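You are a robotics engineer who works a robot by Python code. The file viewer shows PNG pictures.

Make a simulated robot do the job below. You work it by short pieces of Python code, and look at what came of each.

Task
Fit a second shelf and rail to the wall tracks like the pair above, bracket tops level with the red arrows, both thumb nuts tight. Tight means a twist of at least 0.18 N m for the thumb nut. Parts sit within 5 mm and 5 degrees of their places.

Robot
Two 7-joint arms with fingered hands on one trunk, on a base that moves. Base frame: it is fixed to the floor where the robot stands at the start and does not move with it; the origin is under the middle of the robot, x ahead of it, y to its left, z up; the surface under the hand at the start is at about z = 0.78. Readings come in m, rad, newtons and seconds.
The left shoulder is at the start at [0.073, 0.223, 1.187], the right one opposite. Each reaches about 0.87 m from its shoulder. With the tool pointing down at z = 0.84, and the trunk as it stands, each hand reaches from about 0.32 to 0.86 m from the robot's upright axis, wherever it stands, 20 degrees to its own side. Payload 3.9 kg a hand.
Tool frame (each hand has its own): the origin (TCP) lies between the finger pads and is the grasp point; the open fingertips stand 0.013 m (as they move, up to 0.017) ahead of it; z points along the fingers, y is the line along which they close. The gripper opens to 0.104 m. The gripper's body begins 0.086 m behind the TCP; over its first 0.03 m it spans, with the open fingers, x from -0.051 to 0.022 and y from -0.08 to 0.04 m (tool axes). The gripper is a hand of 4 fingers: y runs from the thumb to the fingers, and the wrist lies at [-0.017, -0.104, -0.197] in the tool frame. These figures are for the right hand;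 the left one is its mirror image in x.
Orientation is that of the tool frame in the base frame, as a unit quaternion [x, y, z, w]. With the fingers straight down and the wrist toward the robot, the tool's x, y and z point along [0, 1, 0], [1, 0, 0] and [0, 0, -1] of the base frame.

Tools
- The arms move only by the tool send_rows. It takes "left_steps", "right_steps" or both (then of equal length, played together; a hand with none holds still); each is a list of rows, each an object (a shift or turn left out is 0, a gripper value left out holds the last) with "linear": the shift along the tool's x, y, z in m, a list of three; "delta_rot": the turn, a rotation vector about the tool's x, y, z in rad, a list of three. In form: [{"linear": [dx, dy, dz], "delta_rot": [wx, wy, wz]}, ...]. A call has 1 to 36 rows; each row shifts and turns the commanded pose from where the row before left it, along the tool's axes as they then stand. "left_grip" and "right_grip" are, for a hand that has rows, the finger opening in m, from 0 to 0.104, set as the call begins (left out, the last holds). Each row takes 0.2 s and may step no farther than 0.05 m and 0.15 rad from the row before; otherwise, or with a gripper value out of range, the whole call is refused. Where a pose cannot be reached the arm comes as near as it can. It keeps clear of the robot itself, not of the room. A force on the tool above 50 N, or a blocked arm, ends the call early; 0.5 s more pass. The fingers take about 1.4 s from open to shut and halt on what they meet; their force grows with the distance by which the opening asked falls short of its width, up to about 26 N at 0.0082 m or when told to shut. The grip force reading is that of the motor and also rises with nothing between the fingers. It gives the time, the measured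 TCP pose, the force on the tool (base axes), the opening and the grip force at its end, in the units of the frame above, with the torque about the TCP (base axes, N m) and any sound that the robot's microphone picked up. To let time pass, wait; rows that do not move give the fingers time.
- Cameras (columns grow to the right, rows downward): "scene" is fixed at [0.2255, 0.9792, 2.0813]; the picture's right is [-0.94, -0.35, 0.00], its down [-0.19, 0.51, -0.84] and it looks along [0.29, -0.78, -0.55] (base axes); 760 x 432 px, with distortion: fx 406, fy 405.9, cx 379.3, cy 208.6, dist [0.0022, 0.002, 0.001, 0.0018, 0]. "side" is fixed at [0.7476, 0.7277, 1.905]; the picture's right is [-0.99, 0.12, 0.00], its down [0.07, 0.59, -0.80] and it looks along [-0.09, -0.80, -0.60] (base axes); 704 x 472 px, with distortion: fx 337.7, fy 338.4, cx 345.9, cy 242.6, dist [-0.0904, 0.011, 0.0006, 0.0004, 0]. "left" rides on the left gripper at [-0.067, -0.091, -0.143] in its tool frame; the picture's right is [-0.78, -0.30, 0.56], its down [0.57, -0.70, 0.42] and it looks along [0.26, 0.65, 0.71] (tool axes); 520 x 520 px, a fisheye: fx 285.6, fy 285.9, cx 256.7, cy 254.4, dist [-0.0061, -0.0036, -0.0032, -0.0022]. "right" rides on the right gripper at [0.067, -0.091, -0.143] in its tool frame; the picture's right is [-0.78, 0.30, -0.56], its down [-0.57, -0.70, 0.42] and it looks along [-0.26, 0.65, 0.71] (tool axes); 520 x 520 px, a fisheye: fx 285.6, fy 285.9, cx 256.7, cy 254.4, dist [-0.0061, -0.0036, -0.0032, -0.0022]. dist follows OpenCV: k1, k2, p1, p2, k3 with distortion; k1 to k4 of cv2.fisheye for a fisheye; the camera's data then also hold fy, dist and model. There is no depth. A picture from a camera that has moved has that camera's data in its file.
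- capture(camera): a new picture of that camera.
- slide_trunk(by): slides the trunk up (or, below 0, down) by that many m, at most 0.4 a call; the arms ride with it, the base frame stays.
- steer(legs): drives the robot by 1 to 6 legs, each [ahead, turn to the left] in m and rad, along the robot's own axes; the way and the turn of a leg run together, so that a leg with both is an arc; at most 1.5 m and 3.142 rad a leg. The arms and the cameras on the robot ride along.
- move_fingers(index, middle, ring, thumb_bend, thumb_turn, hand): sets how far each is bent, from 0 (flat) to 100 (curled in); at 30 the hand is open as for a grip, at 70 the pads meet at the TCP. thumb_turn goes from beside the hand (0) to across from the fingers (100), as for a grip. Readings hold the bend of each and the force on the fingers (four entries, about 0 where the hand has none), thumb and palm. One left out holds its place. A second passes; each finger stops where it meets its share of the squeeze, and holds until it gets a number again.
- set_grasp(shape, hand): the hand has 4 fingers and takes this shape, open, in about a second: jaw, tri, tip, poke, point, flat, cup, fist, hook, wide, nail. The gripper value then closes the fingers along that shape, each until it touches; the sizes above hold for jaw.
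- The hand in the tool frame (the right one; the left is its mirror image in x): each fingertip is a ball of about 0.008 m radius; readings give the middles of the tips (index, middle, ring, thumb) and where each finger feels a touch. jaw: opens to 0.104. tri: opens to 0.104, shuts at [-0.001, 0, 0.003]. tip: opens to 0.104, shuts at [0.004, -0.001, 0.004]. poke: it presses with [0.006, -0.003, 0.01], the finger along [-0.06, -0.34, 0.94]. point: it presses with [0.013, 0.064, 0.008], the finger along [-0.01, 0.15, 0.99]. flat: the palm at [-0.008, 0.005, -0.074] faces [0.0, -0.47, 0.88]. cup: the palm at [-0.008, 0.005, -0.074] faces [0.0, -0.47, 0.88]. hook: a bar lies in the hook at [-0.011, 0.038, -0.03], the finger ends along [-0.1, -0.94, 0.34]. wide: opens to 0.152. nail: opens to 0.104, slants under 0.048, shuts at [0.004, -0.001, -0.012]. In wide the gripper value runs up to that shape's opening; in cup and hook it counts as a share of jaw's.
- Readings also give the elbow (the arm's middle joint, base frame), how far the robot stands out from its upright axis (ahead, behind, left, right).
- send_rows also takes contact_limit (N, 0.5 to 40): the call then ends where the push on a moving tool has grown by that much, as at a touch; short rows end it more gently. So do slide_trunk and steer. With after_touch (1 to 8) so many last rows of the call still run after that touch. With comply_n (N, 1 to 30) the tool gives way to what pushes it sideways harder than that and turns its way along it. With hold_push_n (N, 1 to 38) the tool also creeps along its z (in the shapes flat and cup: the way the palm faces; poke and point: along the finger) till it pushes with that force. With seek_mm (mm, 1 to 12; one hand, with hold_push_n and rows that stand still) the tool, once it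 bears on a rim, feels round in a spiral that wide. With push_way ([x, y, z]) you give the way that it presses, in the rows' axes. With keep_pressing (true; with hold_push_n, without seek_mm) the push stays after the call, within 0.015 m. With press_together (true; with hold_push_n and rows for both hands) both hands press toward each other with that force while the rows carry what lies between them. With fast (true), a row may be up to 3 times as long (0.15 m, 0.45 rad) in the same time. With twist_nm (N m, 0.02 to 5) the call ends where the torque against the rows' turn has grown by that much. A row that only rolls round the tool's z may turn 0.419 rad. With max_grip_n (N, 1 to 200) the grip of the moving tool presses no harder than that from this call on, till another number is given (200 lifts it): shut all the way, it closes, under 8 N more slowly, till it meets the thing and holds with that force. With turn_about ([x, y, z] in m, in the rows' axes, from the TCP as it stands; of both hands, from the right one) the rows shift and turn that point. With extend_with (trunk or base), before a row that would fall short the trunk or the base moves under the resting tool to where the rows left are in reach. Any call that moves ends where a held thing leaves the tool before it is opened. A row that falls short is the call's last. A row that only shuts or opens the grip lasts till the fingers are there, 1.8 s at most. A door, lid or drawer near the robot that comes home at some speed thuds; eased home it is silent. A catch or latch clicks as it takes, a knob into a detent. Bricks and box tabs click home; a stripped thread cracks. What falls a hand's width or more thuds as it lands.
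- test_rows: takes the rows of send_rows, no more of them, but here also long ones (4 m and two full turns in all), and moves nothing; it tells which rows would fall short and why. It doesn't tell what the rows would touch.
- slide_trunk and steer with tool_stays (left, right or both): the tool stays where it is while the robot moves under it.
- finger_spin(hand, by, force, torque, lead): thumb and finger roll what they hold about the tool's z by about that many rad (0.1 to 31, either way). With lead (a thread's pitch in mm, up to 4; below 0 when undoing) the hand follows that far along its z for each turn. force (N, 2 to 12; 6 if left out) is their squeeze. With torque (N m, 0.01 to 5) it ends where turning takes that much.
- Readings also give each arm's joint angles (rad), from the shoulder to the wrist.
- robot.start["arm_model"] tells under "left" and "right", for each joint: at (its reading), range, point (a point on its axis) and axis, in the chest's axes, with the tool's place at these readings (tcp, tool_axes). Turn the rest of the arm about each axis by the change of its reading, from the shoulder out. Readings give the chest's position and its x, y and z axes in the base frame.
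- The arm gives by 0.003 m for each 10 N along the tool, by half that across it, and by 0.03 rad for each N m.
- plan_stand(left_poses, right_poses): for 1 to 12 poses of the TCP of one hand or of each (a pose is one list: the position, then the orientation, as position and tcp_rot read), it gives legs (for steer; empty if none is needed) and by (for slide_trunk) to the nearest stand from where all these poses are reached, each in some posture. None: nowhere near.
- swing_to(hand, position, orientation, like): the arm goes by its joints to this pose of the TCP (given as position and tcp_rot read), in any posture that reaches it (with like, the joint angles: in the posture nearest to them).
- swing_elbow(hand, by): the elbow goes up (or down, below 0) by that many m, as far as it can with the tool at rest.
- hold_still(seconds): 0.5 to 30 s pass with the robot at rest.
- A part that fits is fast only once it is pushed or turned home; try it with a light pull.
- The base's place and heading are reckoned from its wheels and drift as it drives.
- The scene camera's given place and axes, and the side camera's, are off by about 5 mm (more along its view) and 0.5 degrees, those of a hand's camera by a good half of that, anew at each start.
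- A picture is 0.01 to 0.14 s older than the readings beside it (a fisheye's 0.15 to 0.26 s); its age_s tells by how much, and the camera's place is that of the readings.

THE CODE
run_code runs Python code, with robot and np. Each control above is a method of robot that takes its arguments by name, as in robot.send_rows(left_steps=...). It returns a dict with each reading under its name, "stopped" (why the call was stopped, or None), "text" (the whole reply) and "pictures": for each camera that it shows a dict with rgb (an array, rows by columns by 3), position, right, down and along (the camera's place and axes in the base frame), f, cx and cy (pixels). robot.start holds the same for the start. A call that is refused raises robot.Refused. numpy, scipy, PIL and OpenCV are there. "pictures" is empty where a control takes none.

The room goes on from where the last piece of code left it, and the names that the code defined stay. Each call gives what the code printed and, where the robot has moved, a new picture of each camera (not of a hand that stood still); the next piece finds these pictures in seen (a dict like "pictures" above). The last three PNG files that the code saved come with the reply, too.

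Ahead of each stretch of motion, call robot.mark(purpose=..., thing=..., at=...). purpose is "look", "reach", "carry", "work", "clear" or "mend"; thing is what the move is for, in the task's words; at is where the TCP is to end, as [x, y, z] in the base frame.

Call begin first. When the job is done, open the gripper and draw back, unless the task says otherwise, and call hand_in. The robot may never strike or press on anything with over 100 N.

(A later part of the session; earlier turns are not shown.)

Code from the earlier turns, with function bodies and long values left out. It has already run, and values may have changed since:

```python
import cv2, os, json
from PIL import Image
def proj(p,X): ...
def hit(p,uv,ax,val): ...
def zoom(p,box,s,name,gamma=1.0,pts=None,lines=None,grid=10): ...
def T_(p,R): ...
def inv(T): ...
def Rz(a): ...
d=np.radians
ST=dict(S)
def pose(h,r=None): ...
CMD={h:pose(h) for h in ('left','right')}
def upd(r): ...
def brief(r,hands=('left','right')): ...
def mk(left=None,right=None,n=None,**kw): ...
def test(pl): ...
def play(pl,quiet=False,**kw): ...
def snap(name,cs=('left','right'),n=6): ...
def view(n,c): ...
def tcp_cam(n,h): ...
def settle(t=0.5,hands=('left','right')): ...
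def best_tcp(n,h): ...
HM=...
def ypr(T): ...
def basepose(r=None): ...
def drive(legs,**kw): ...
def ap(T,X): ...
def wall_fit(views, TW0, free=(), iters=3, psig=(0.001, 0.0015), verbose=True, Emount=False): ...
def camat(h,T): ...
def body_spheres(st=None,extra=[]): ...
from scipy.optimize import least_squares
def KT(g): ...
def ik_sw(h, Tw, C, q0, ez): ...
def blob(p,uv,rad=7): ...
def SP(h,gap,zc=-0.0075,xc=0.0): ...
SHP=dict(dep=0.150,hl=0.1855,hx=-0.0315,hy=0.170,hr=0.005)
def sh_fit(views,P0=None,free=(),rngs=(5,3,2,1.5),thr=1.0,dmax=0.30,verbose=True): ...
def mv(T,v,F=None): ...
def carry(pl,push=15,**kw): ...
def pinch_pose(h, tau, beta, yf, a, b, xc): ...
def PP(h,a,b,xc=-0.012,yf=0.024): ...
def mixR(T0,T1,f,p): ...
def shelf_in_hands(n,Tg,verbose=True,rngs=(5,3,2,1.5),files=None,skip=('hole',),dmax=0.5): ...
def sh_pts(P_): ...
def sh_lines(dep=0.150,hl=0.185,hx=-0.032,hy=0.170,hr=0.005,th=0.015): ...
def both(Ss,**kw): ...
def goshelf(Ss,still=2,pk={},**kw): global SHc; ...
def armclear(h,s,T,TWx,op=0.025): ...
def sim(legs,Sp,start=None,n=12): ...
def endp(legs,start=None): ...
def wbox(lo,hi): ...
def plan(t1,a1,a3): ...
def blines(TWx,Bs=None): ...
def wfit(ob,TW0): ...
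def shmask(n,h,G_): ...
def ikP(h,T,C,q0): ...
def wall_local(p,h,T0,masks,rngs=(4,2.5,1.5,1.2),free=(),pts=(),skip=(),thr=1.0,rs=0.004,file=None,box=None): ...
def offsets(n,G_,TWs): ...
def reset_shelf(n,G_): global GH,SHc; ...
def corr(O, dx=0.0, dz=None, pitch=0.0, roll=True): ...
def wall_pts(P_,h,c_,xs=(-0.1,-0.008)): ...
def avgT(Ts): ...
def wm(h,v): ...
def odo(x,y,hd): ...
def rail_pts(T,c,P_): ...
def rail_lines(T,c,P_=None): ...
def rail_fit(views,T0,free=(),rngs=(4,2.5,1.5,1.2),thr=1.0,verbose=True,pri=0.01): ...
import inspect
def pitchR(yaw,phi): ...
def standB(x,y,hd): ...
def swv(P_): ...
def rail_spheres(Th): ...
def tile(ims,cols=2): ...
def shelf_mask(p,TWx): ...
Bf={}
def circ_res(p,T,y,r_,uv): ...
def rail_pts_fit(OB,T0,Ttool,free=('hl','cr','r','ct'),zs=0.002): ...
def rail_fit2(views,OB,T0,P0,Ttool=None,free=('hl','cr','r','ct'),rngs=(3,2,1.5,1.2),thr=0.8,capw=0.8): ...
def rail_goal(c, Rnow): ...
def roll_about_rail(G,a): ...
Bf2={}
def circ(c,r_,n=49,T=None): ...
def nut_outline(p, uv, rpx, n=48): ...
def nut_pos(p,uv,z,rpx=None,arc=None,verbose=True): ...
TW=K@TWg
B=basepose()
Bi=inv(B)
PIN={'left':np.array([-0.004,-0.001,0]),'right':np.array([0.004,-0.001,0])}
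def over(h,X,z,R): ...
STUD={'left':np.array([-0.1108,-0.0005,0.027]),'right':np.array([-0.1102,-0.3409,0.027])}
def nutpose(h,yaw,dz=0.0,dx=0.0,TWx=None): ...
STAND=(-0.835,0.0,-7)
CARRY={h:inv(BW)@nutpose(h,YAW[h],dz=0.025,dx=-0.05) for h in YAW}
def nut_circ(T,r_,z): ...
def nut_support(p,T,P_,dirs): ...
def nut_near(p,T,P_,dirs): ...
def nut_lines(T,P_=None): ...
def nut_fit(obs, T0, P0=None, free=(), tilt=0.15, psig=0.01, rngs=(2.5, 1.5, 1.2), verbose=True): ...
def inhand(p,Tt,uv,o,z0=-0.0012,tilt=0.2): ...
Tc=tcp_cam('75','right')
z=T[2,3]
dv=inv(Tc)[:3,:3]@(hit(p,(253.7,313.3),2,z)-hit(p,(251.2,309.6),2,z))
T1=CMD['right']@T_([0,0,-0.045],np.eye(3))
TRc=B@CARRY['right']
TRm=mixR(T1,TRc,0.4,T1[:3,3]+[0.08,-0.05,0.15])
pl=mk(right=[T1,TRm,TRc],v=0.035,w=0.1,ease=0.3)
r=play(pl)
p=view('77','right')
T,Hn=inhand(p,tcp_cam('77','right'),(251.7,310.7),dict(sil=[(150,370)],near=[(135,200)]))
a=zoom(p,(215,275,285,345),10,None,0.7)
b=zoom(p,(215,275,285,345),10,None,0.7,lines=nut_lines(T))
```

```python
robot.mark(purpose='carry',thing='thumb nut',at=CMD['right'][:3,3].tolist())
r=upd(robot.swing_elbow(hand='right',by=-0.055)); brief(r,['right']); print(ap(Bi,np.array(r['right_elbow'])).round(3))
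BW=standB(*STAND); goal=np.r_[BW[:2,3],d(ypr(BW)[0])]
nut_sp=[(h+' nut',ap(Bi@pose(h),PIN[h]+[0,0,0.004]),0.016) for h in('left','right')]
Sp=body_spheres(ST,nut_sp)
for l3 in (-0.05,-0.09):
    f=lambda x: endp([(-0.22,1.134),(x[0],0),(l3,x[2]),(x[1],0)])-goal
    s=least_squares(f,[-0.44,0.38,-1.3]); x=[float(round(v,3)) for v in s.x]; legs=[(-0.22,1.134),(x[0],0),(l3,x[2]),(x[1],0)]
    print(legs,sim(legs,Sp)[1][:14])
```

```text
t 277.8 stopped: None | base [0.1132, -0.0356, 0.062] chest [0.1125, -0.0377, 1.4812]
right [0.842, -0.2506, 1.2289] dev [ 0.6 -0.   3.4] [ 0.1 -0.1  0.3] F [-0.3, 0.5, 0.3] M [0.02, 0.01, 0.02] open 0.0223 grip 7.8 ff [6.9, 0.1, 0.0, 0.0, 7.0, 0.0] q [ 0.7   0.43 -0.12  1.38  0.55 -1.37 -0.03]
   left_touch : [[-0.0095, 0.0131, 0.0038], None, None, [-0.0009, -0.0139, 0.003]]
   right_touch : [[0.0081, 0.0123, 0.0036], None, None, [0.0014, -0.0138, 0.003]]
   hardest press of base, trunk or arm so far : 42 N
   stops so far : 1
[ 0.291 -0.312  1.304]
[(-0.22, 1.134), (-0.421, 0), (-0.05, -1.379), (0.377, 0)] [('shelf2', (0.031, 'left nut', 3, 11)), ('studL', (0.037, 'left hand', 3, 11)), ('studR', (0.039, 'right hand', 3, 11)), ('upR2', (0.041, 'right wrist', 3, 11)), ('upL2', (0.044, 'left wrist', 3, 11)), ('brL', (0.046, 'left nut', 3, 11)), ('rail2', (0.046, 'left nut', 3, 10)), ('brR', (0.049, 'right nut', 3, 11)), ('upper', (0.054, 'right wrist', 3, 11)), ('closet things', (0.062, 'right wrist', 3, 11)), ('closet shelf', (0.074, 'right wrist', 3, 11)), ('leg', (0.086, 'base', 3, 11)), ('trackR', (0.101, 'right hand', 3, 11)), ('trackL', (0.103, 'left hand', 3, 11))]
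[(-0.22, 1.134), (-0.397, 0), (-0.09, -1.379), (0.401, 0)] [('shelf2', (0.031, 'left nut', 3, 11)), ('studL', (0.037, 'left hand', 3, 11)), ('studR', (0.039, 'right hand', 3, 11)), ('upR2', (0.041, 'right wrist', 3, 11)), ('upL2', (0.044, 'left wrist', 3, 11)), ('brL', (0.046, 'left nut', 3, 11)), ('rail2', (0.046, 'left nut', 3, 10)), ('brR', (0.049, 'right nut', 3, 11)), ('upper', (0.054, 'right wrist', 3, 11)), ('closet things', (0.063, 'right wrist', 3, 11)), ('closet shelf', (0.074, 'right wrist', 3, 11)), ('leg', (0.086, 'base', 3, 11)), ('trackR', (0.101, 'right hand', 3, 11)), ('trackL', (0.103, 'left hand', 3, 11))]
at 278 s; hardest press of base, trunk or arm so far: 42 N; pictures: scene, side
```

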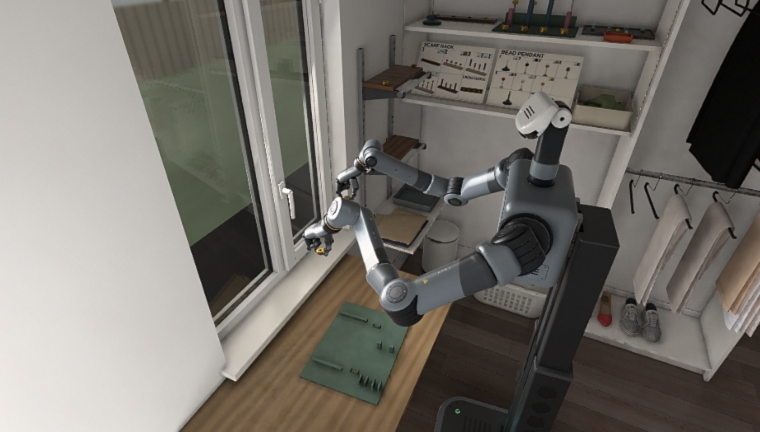

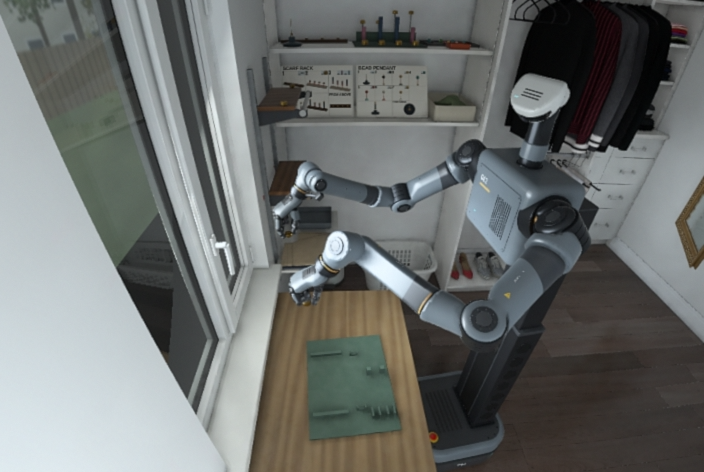

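```python
robot.mark(purpose='carry',thing='thumb nut',at=(BW@CARRY['left'])[:3,3].tolist())
r=drive([[-0.22,1.134],[-0.421,0],[-0.05,-1.379],[0.24,0]])
settle(0.5)
snap('78')
for h in CMD: CMD[h]=best_tcp('78',h)
print(ap(inv(TW),basepose()[:3,3]),ypr(inv(TW)@basepose()))
pl_,pr_=view('78','left'),view('78','right')
a=zoom(pl_,(0,0,520,520),1.7,None,0.8,lines=blines(TW),grid=40)
b=zoom(pr_,(0,0,520,520),1.7,None,0.8,lines=blines(TW),grid=40)
Image.fromarray(np.hstack([a,b])).save('a.png')
```

```text
t 288.7 stopped: None | base [-0.02, -0.6147, -0.134] chest [-0.0181, -0.6157, 1.481]
left [0.6578, -0.6239, 1.2249] dev [ 1.9 -4.5 -0.6] [-0.1  0.1  0.3] F [-0.5, 1.2, -1.3] M [-0.02, 0.02, 0.03] open 0.0222 grip 10.0 ff [8.5, 0.0, 0.0, 0.0, 8.6, 0.1] q [ 0.92  0.67 -0.91  1.65  0.59 -1.31  0.98]
right [0.6555, -0.9699, 1.2272] dev [ 3.1 -2.6  1.7] [ 0.1 -0.1  0.4] F [0.1, -0.1, -0.6] M [0.01, 0.02, 0.01] open 0.0234 grip 7.6 ff [6.8, 0.0, 0.0, 0.0, 6.8, 0.0] q [ 0.7   0.43 -0.12  1.38  0.55 -1.37 -0.03]
   left_touch : [[-0.0073, 0.0139, 0.0043], None, None, [0.0007, -0.0116, 0.0019]]
   right_touch : [[0.0077, 0.0129, 0.0033], None, None, [0.0009, -0.0126, 0.0015]]
   hardest press of base, trunk or arm so far : 42 N
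   stops so far : 1
settled t 289.2 {'left': ([0.12, -0.16, -0.16], [0.02, 0.02, -0.05], 0.0222, [8.5, 0.0, 0.1, 0.0, 8.5, 0.1]), 'right': ([-0.05, 0.18, -0.3], [-0.06, 0.05, 0.0], 0.0234, [6.8, 0.1, 0.1, 0.0, 6.8, 0.0])}
[-0.9774  0.0177 -1.158 ] [-4.19  0.    0.  ]
at 289 s; hardest press of base, trunk or arm so far: 42 N; pictures: scene, right, left, side, a.png
```

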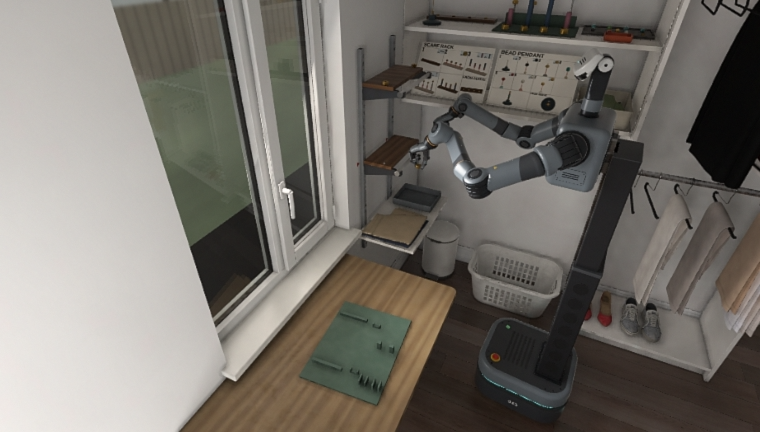

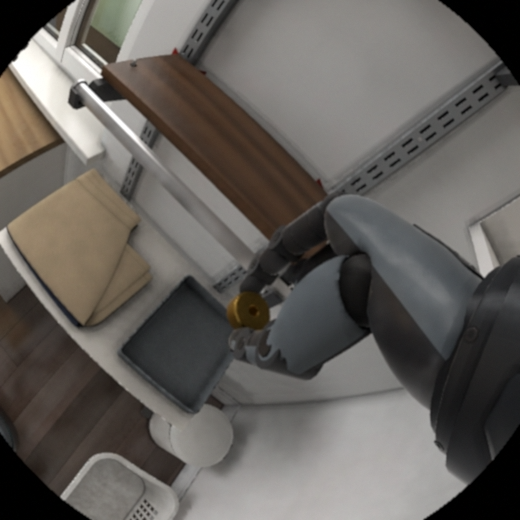

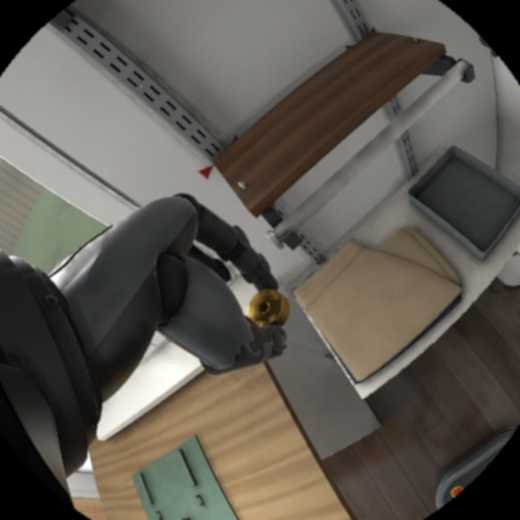

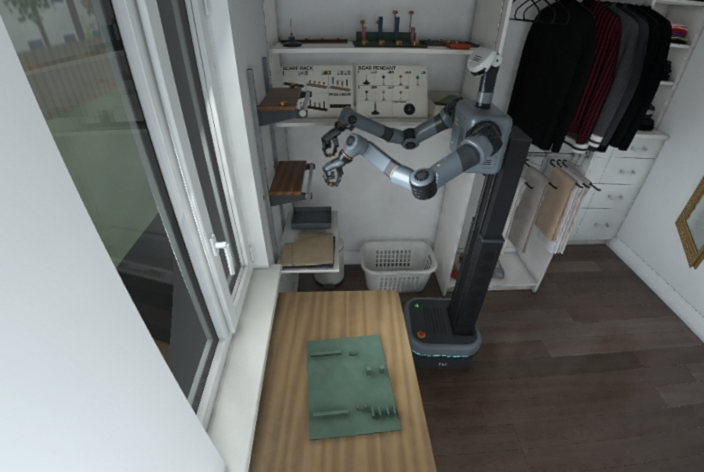

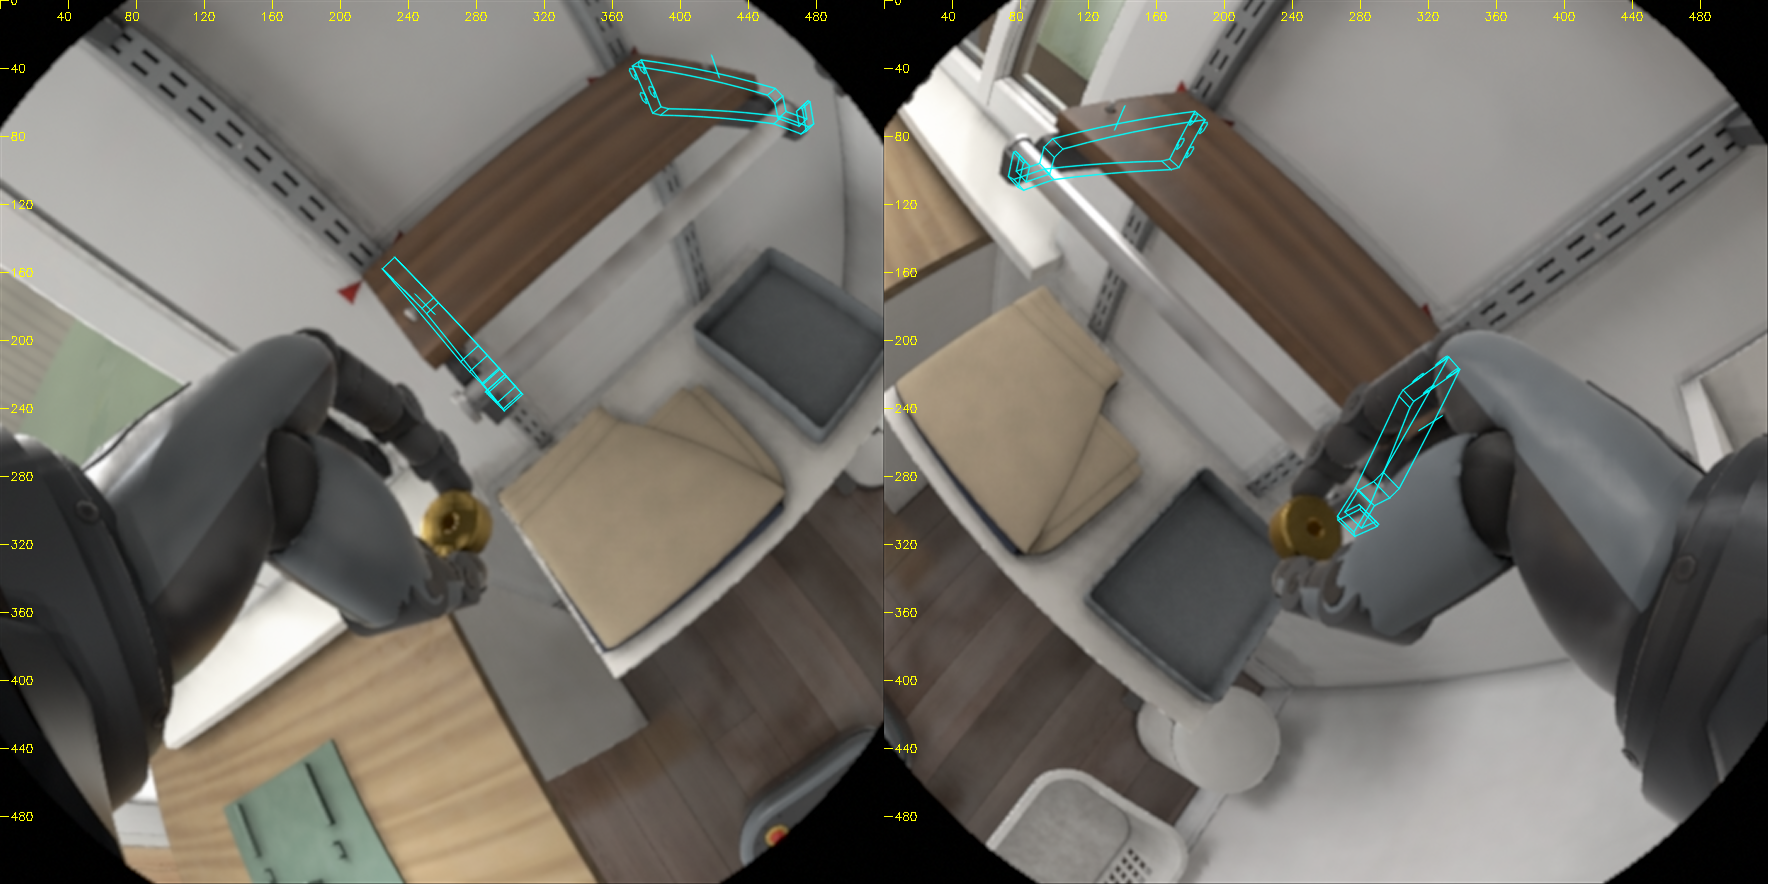

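```python
a=zoom(pl_,(220,165,265,210),13,None,0.6,grid=5); b=zoom(pl_,(395,18,440,63),13,None,0.6,grid=5); c=zoom(pr_,(112,42,157,87),13,None,0.6,grid=5)
e=zoom(pl_,(240,280,300,340),585/60,None,0.7); f_=zoom(pr_,(218,282,278,342),585/60,None,0.7)
Image.fromarray(tile([a,b,c,e,f_],3)).save('a.png')
TW1=wfit([(pl_,[-0.1108,0,0.027],(239.5,183.3)),(pl_,[-0.110,-0.341,0.027],(414.5,38.5)),(pr_,[-0.1108,0,0.027],(134,62))],TW)
shL=np.array([[205,160],[372,22],[450,40],[480,70],[430,180],[310,270],[262,240]]); shR=np.array([[65,100],[100,60],[180,45],[335,190],[250,275]])
TW2,_,(cl,cr),det=wall_fit([(pl_,[HM['left'],shL]),(pr_,[HM['right'],shR])],TW1,iters=4)
print(ap(inv(TW2),basepose()[:3,3]),ypr(inv(TW2)@basepose()))
```

```text
[-0.9 13.4  0.5 -4.8] [-0.  -0.3  0.2 -1.4 -0.4 -1.5 -4.8]
wall [ 0.9555 -0.6787  1.1542] -2.89 {}
  L16 R2 rms 0.12 [-0.8  0.2 -1.1  0.2 -0.6 -1.7]
  L7 R20 rms 0.22 [ 0.   0.5  1.9 -0.1  0.8  1.4]
[-0.9775  0.0147 -1.1542] [-4.79  0.    0.  ]
at 289 s; hardest press of base, trunk or arm so far: 42 N; pictures: a.png
```

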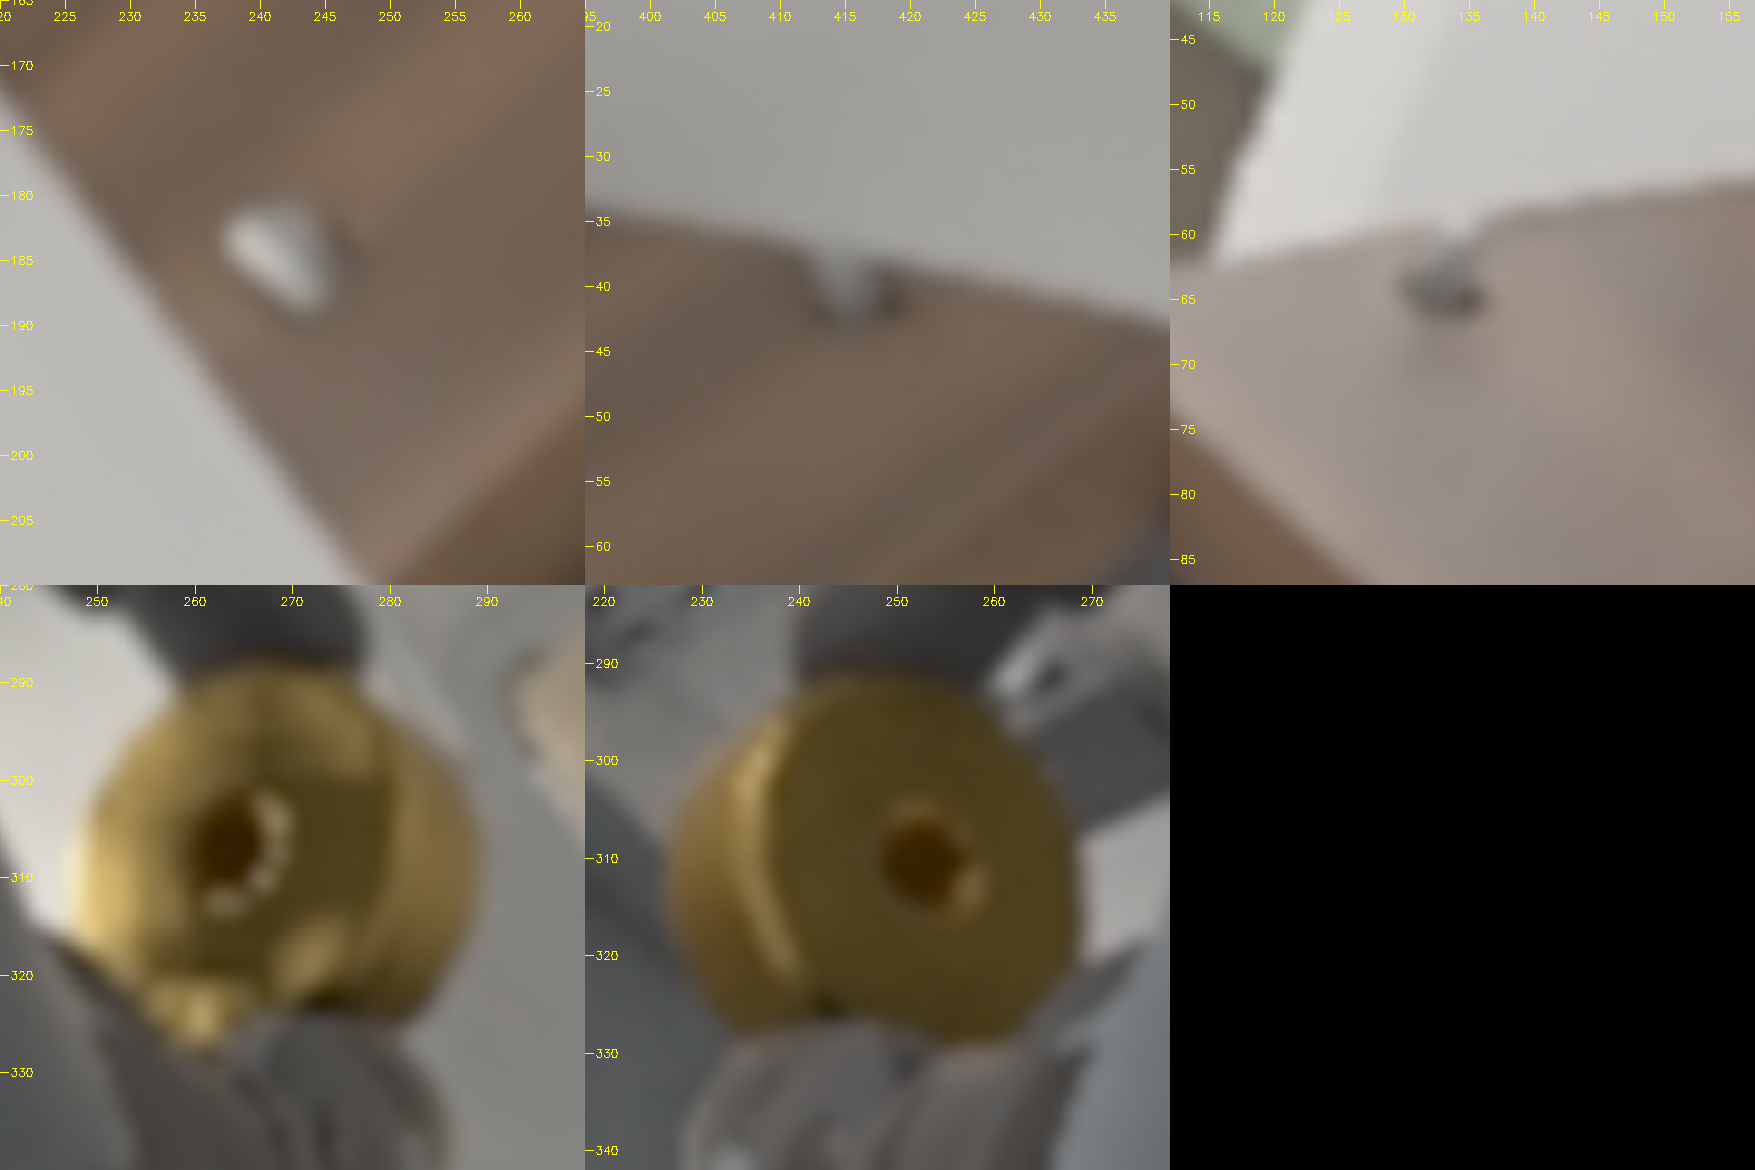

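```python
TW=TW2; B=basepose(); Bi=inv(B)
Sp=body_spheres(ST,nut_sp); legs=[[0.143,-0.04]]
e,c=sim(legs,Sp); print(ap(inv(TW),np.r_[e[:2],0]),c[:12])
Bg=T_([e[0],e[1],0],Rz(e[2]))
robot.mark(purpose='carry',thing='thumb nut',at=(Bg@Bi@CMD['left'])[:3,3].tolist())
r=drive(legs); settle(0.5); snap('79')
for h in CMD: CMD[h]=best_tcp('79',h)
print(ap(inv(TW),basepose()[:3,3]),ypr(inv(TW)@basepose()))
pl_,pr_=view('79','left'),view('79','right')
sp=ap(TW,np.array([STUD['left'],STUD['right']]))
a=zoom(pl_,(0,0,520,520),1.7,None,0.8,pts=sp,grid=40)
b=zoom(pr_,(0,0,520,520),1.7,None,0.8,pts=sp,grid=40)
Image.fromarray(np.hstack([a,b])).save('a.png')
for h in CMD: print(h,(inv(TW)@CMD[h])[:3,3].round(4))
```

```text
[-0.8353 -0.     -1.1542] [('shelf2', (0.034, 'left nut', 0, 11)), ('studL', (0.038, 'left hand', 0, 11)), ('upR2', (0.039, 'right wrist', 0, 11)), ('upL2', (0.04, 'left wrist', 0, 11)), ('studR', (0.041, 'right hand', 0, 11)), ('brL', (0.05, 'left nut', 0, 11)), ('rail2', (0.05, 'left nut', 0, 10)), ('upper', (0.051, 'right wrist', 0, 11)), ('brR', (0.053, 'right nut', 0, 11)), ('closet things', (0.061, 'right wrist', 0, 11)), ('closet shelf', (0.074, 'right wrist', 0, 11)), ('leg', (0.086, 'base', 0, 11))]
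t 291.2 stopped: None | base [0.123, -0.6415, -0.181] chest [0.1225, -0.6389, 1.4807]
left [0.799, -0.6751, 1.2236] dev [-1.1  8.  -1.2] [ 0.1 -0.1 -0.4] F [0.1, -0.4, 0.0] M [0.03, 0.02, -0.02] open 0.0228 grip 9.9 ff [8.3, 0.0, 0.1, 0.1, 8.3, 0.0] q [ 0.92  0.67 -0.91  1.65  0.59 -1.31  0.98]
right [0.7816, -1.0205, 1.2254] dev [ 0.5  7.3 -2.2] [ 0.2 -0.  -0.1] F [0.5, -0.5, -0.6] M [-0.01, 0.03, 0.02] open 0.0234 grip 8.2 ff [6.9, 0.0, 0.0, 0.0, 6.8, 0.1] q [ 0.7   0.43 -0.12  1.38  0.55 -1.37 -0.03]
   left_touch : [[-0.0079, 0.0134, 0.0041], None, None, [0.0002, -0.0129, 0.003]]
   right_touch : [[0.0083, 0.0135, 0.0038], None, None, [0.0009, -0.0134, 0.0026]]
   hardest press of base, trunk or arm so far : 42 N
   stops so far : 1
settled t 291.7 {'left': ([-0.08, -0.15, -0.65], [0.0, 0.01, 0.02], 0.0228, [8.3, 0.0, 0.0, 0.1, 8.3, 0.0]), 'right': ([0.01, 0.04, -0.6], [-0.01, 0.01, -0.01], 0.0234, [6.8, 0.1, 0.0, 0.0, 6.8, 0.0])}
[-0.8334 -0.0048 -1.1542] [-7.48  0.    0.  ]
left [-0.1559 -0.0055  0.071 ]
right [-0.1563 -0.3506  0.0732]
at 292 s; hardest press of base, trunk or arm so far: 42 N; pictures: scene, right, left, side, a.png
```

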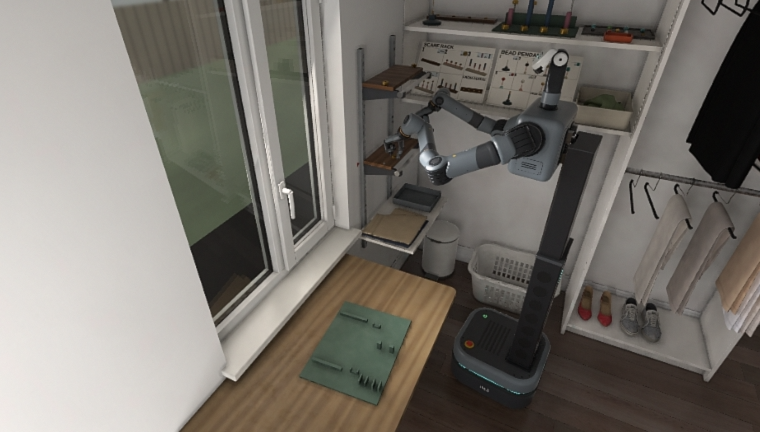

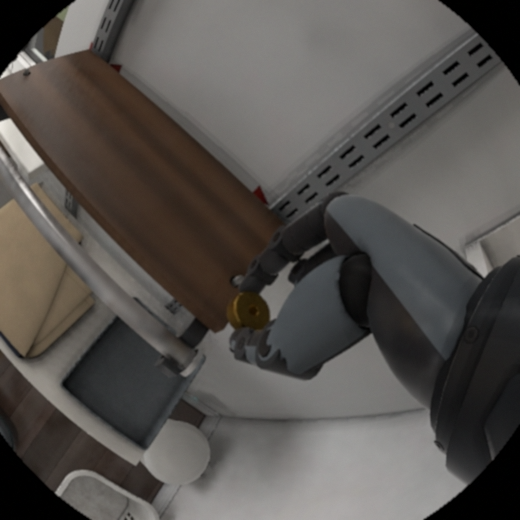

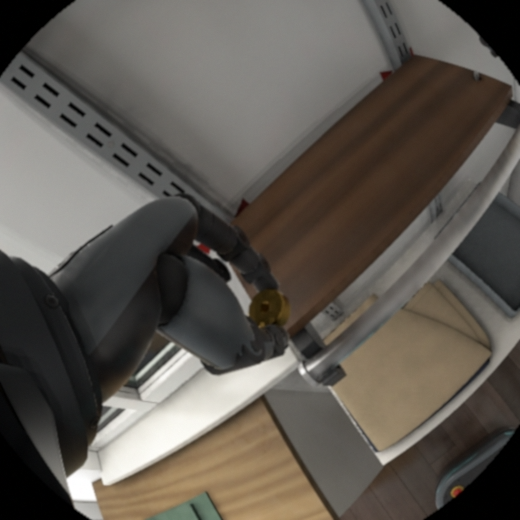

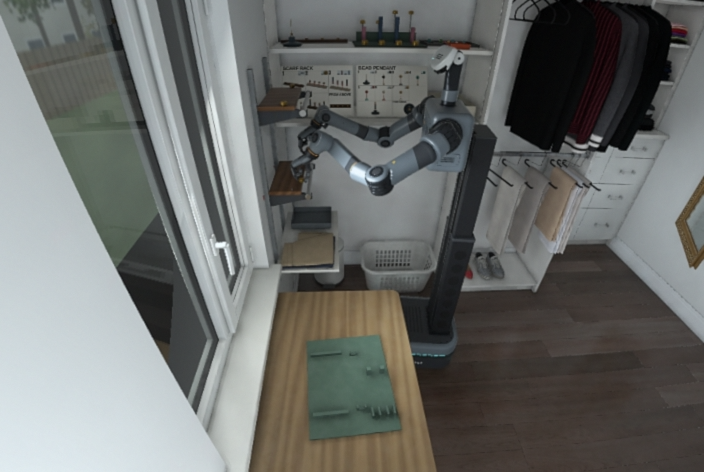

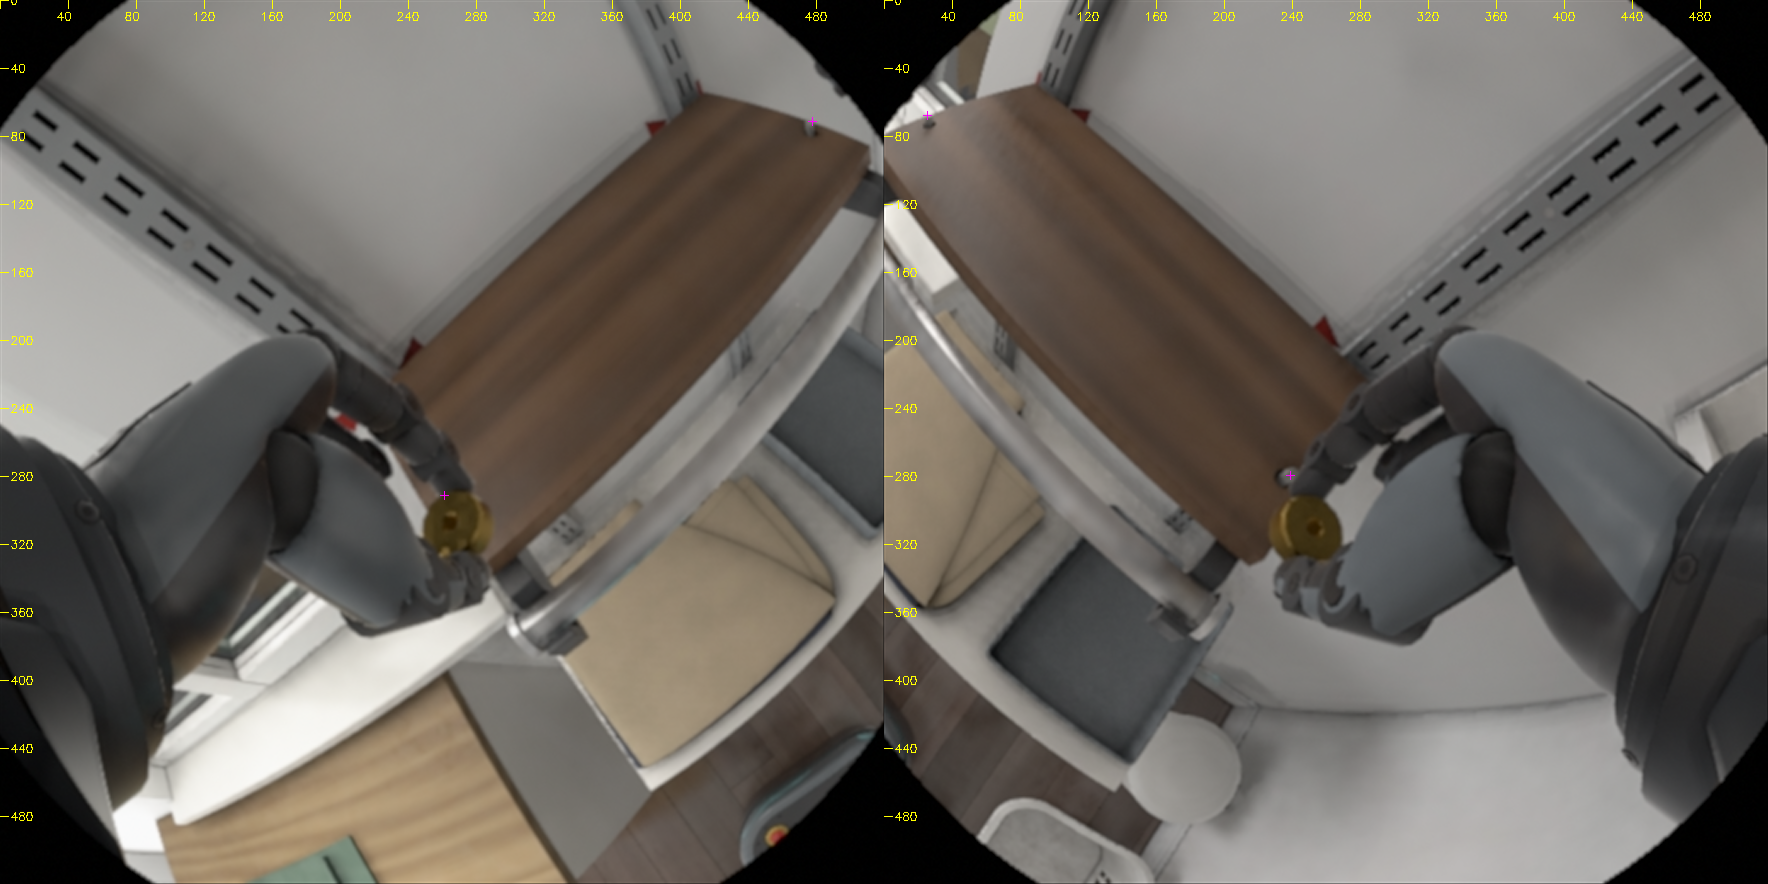

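```python
def inwall(p,TWx):
    q=dict(p); Ti=inv(TWx); q['position']=ap(Ti,np.array(p['position']))
    for k in('right','down','along'): q[k]=Ti[:3,:3]@np.array(p[k])
    return q
CW={('78','left'):inwall(cl,TW2),('78','right'):inwall(cr,TW2)}
def shelfmask(p,TWx):
    c=np.array([[x,y,z] for x in(-0.2,0.0) for y in(-0.36,0.02) for z in (-0.03,0.02)])
    ed=np.concatenate([np.linspace(a,b,15) for a in c for b in c if np.sum(a!=b)==1]); q=proj(p,ap(TWx,ed)).astype(np.float32)
    return cv2.convexHull(q)[:,0]
TW3,_,(cl,cr),det=wall_fit([(pl_,[HM['left'],shelfmask(pl_,TW)]),(pr_,[HM['right'],shelfmask(pr_,TW)])],TW,iters=4)
CW['79','left']=inwall(cl,TW3); CW['79','right']=inwall(cr,TW3)
def stud_lines(S_,r_=0.003,z0=0.017):
    return [circ(S_,r_,17),circ([S_[0],S_[1],z0],r_,17),circ([S_[0],S_[1],z0],0.005,25)]
ims=[]
for key,h in [(('78','left'),'left'),(('78','right'),'left'),(('79','right'),'left'),(('79','right'),'right'),(('79','left'),'right'),(('78','left'),'right')]:
    p=CW[key]; u,v=proj(p,STUD[h])[0].astype(int); ims.append(zoom(p,(u-13,v-11,u+13,v+15),22,None,0.6,grid=5,lines=stud_lines(STUD[h])))
Image.fromarray(tile(ims,3)).save('a.png')
ims=[]
for key,h in [(('78','left'),'left'),(('78','right'),'left'),(('79','right'),'left'),(('79','right'),'right'),(('79','left'),'right'),(('78','left'),'right')]:
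    p=CW[key]; u,v=proj(p,STUD[h])[0].astype(int); ims.append(zoom(p,(u-13,v-11,u+13,v+15),22,None,0.6,grid=5))
Image.fromarray(tile(ims,3)).save('b.png')
```

```text
wall [ 0.9568 -0.6784  1.1544] -2.79 {}
  L10 R3 rms 0.14 [ 0.  -0.3 -1.2  0.6 -0.4 -1.2]
  L3 R15 rms 0.48 [-0.5 -0.2  0.9  0.1 -0.5  2.9]
at 292 s; hardest press of base, trunk or arm so far: 42 N; pictures: a.png, b.png
```

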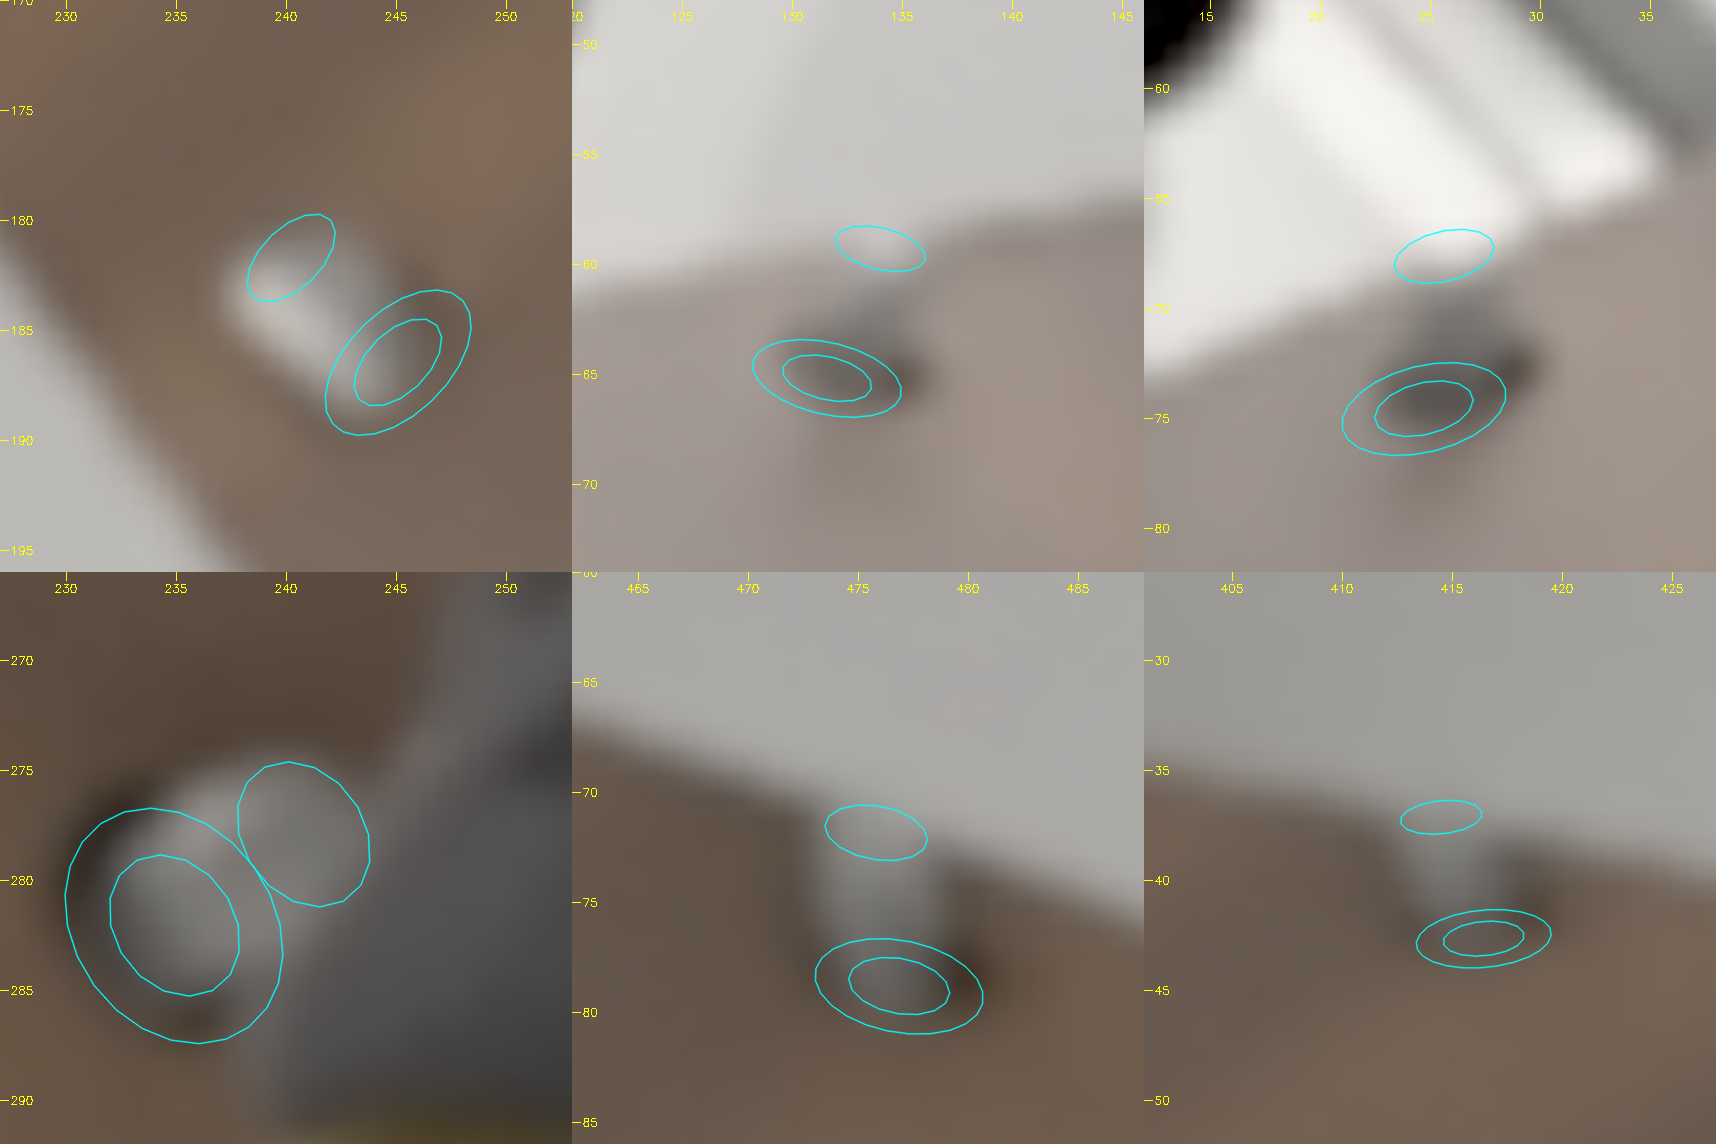

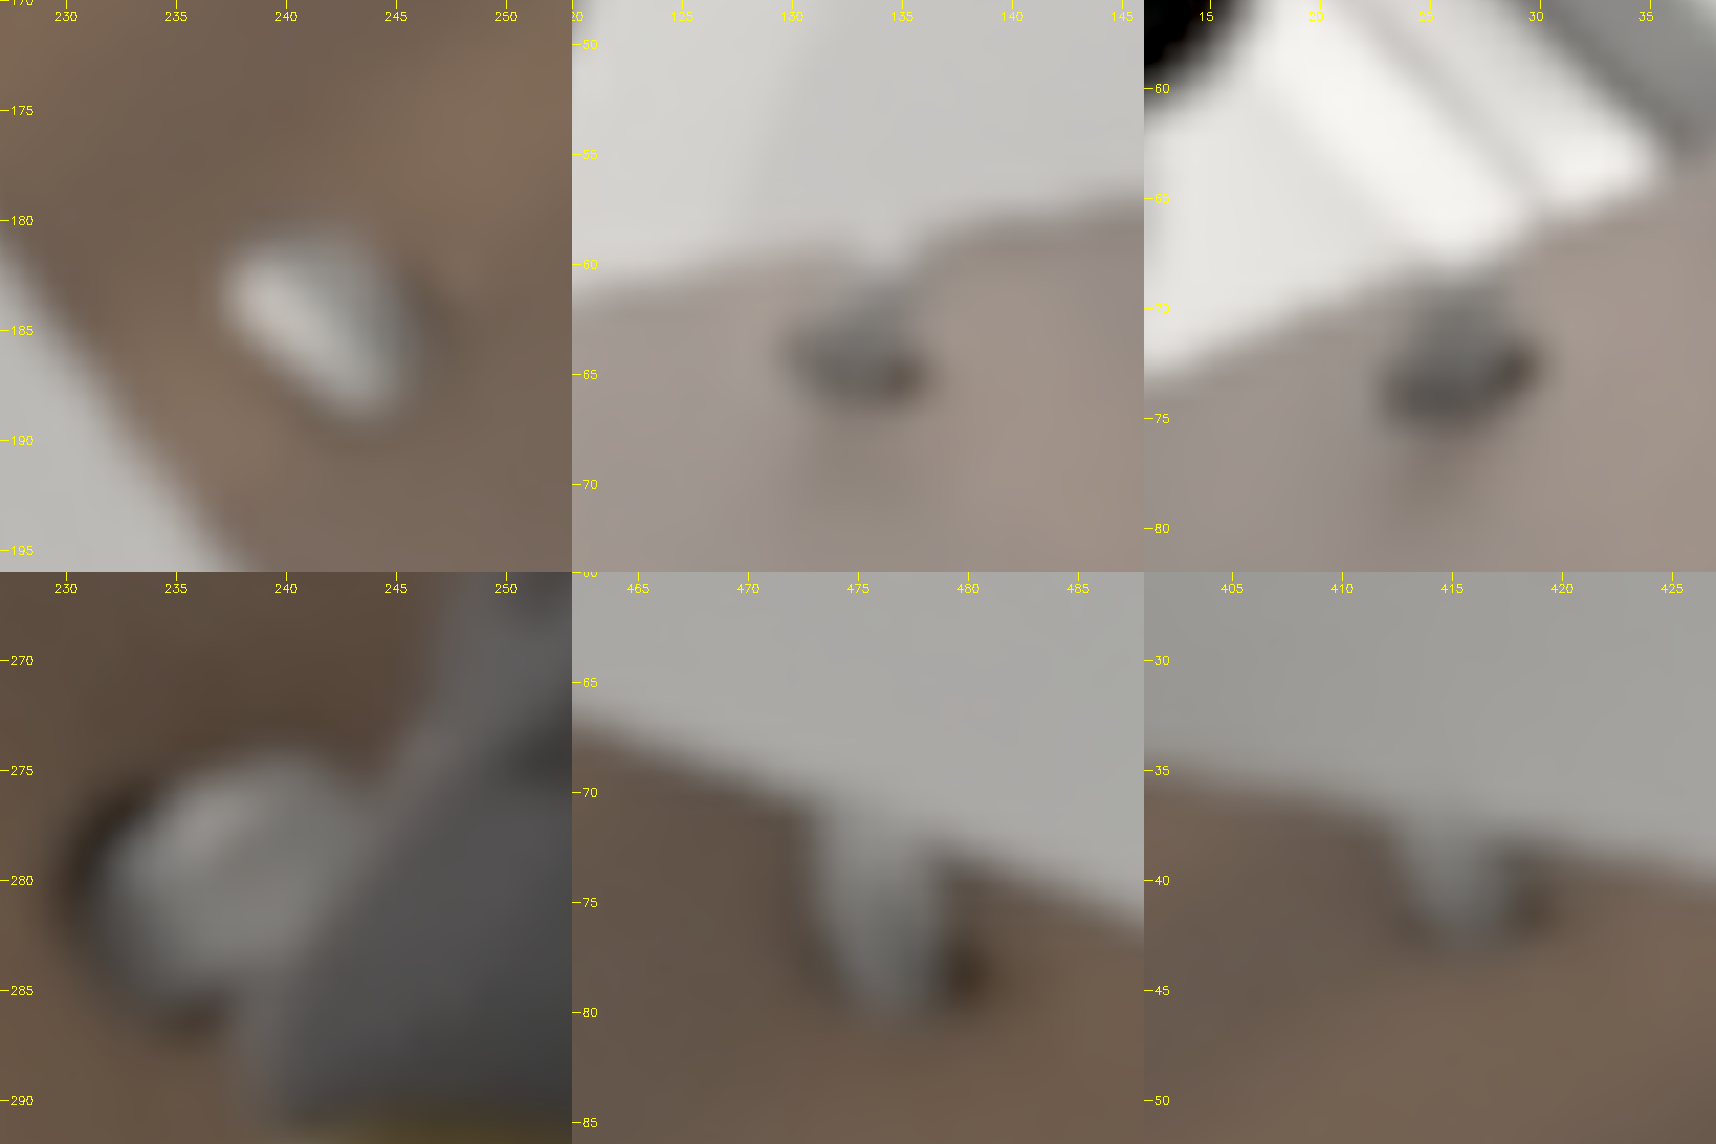

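```python
def stud_fit(ob):
    f=lambda x: np.concatenate([(proj(CW[k],[x[0],x[1],x[2+i]])[0]-uv)*w for k,pts,w in ob for i,uv in enumerate(pts)])
    s=least_squares(f,[-0.11,ob_y,0.027,0.017],x_scale=0.001); print((s.x*1e3).round(1),s.fun.round(1)); return s.x
ob_y=0; sL=stud_fit([(('78','left'),[(240.0,182.8),(243.7,186.1)],1),(('78','right'),[(134.3,59.5),(132.7,64.7)],1),(('79','right'),[(26.2,67.5),(25.8,73.3)],1)])
ob_y=-0.34; sR=stud_fit([(('79','right'),[(240.0,278.3),(235.2,281.0)],1),(('79','left'),[(475.8,72),(476.3,78.3)],1),(('78','left'),[(414.7,37),(415.5,41.3)],1)])
for k in 'LR': print(k,(ap(Bf[k],np.array([-0.10873,0,0.0248]))*1e3).round(1),(ap(Bf2[k],np.array([-0.10873,0,0.0248]))*1e3).round(1))
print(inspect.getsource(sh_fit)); print(SHP)
```

```text
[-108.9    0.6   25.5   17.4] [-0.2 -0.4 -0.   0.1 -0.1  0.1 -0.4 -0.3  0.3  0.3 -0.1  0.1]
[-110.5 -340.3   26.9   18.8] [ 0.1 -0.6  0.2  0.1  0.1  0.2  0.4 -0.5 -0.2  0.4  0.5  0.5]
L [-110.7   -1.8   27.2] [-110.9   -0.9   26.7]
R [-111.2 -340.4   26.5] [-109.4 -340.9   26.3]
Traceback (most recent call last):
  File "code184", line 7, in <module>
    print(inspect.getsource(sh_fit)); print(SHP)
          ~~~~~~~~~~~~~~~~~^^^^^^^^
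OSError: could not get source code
at 292 s; hardest press of base, trunk or arm so far: 42 N; pictures: none, as the robot has not moved
```

```python
TW=TW3
STUD={'left':np.array([-0.1099,0.0,0.0266]),'right':np.array([-0.1103,-0.3404,0.0267])}
ims=[]; HN={}
for n in ('78','79'):
  for c,uv,o in [('left',(263.7,307.6),dict(sil=[(170,390)],near=[(-20,40)])),('right',(252.8,310.3),dict(sil=[(150,370)],near=[(135,200)]))]:
    p=view(n,c); print(n,c); T,Hn=inhand(p,tcp_cam(n,c),uv,o); HN[n,c]=Hn
    ims.append(zoom(p,(int(uv[0])-28,int(uv[1])-26,int(uv[0])+28,int(uv[1])+30),8,None,0.6,lines=nut_lines(T)))
Image.fromarray(tile(ims,4)).save('a.png')
for h,o in(('left','right'),('right','left')):
    for yw in ((-10,-15,-20) if h=='left' else (10,15,20)):
        for dz,dx in ((0.005,0),(0.028,-0.045)):
            cam=camat(h,nutpose(h,yw,dz,dx)); q=proj(cam,ap(TW,np.array([STUD[o],STUD[o]+[0,0,0.022]]))); print(h,yw,dz,q.round(0).tolist(),np.hypot(*(q-259.5).T).round(0))
```

```text
78 left
 med 0.7 {'r': 13.55, 'h': 10.3, 'c': 0.9} sd [0.32 0.42 0.63 1.18 1.05]
  top [-3.6 -1.4 -0.9] axis lean (deg, tool x,y) [-7.   1.9] hub bottom [-5.6 -0.9 15.5]
78 right
 med 0.31 {'r': 13.55, 'h': 10.3, 'c': 0.9} sd [0.18 0.35 0.51 0.97 0.77]
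  top [ 2.9 -2.  -1.1] axis lean (deg, tool x,y) [-3.5 -1.9] hub bottom [ 1.9 -2.6 15.4]
79 left
 med 0.71 {'r': 13.55, 'h': 10.3, 'c': 0.9} sd [0.34 0.42 0.69 1.16 1.  ]
  top [-3.7 -1.8 -0.8] axis lean (deg, tool x,y) [-6.8  4.1] hub bottom [-5.7 -0.6 15.5]
79 right
 med 0.37 {'r': 13.55, 'h': 10.3, 'c': 0.9} sd [0.19 0.35 0.52 0.93 0.86]
  top [ 3.  -1.9 -1.1] axis lean (deg, tool x,y) [-2.4 -0.9] hub bottom [ 2.4 -2.2 15.4]
left -10 0.005 [[515.0, 64.0], [512.0, 46.0]] [322. 331.]
left -10 0.028 [[483.0, 68.0], [481.0, 52.0]] [295. 304.]
left -15 0.005 [[492.0, 55.0], [489.0, 38.0]] [309. 318.]
left -15 0.028 [[461.0, 62.0], [458.0, 47.0]] [282. 291.]
left -20 0.005 [[469.0, 49.0], [465.0, 33.0]] [297. 306.]
left -20 0.028 [[439.0, 59.0], [435.0, 44.0]] [269. 278.]
right 10 0.005 [[-1.0, 63.0], [2.0, 46.0]] [326. 335.]
right 10 0.028 [[31.0, 67.0], [33.0, 51.0]] [299. 307.]
right 15 0.005 [[22.0, 55.0], [26.0, 38.0]] [313. 322.]
right 15 0.028 [[53.0, 62.0], [57.0, 47.0]] [286. 294.]
right 20 0.005 [[46.0, 49.0], [50.0, 32.0]] [300. 309.]
right 20 0.028 [[75.0, 59.0], [79.0, 44.0]] [272. 281.]
at 292 s; hardest press of base, trunk or arm so far: 42 N; pictures: a.png
```

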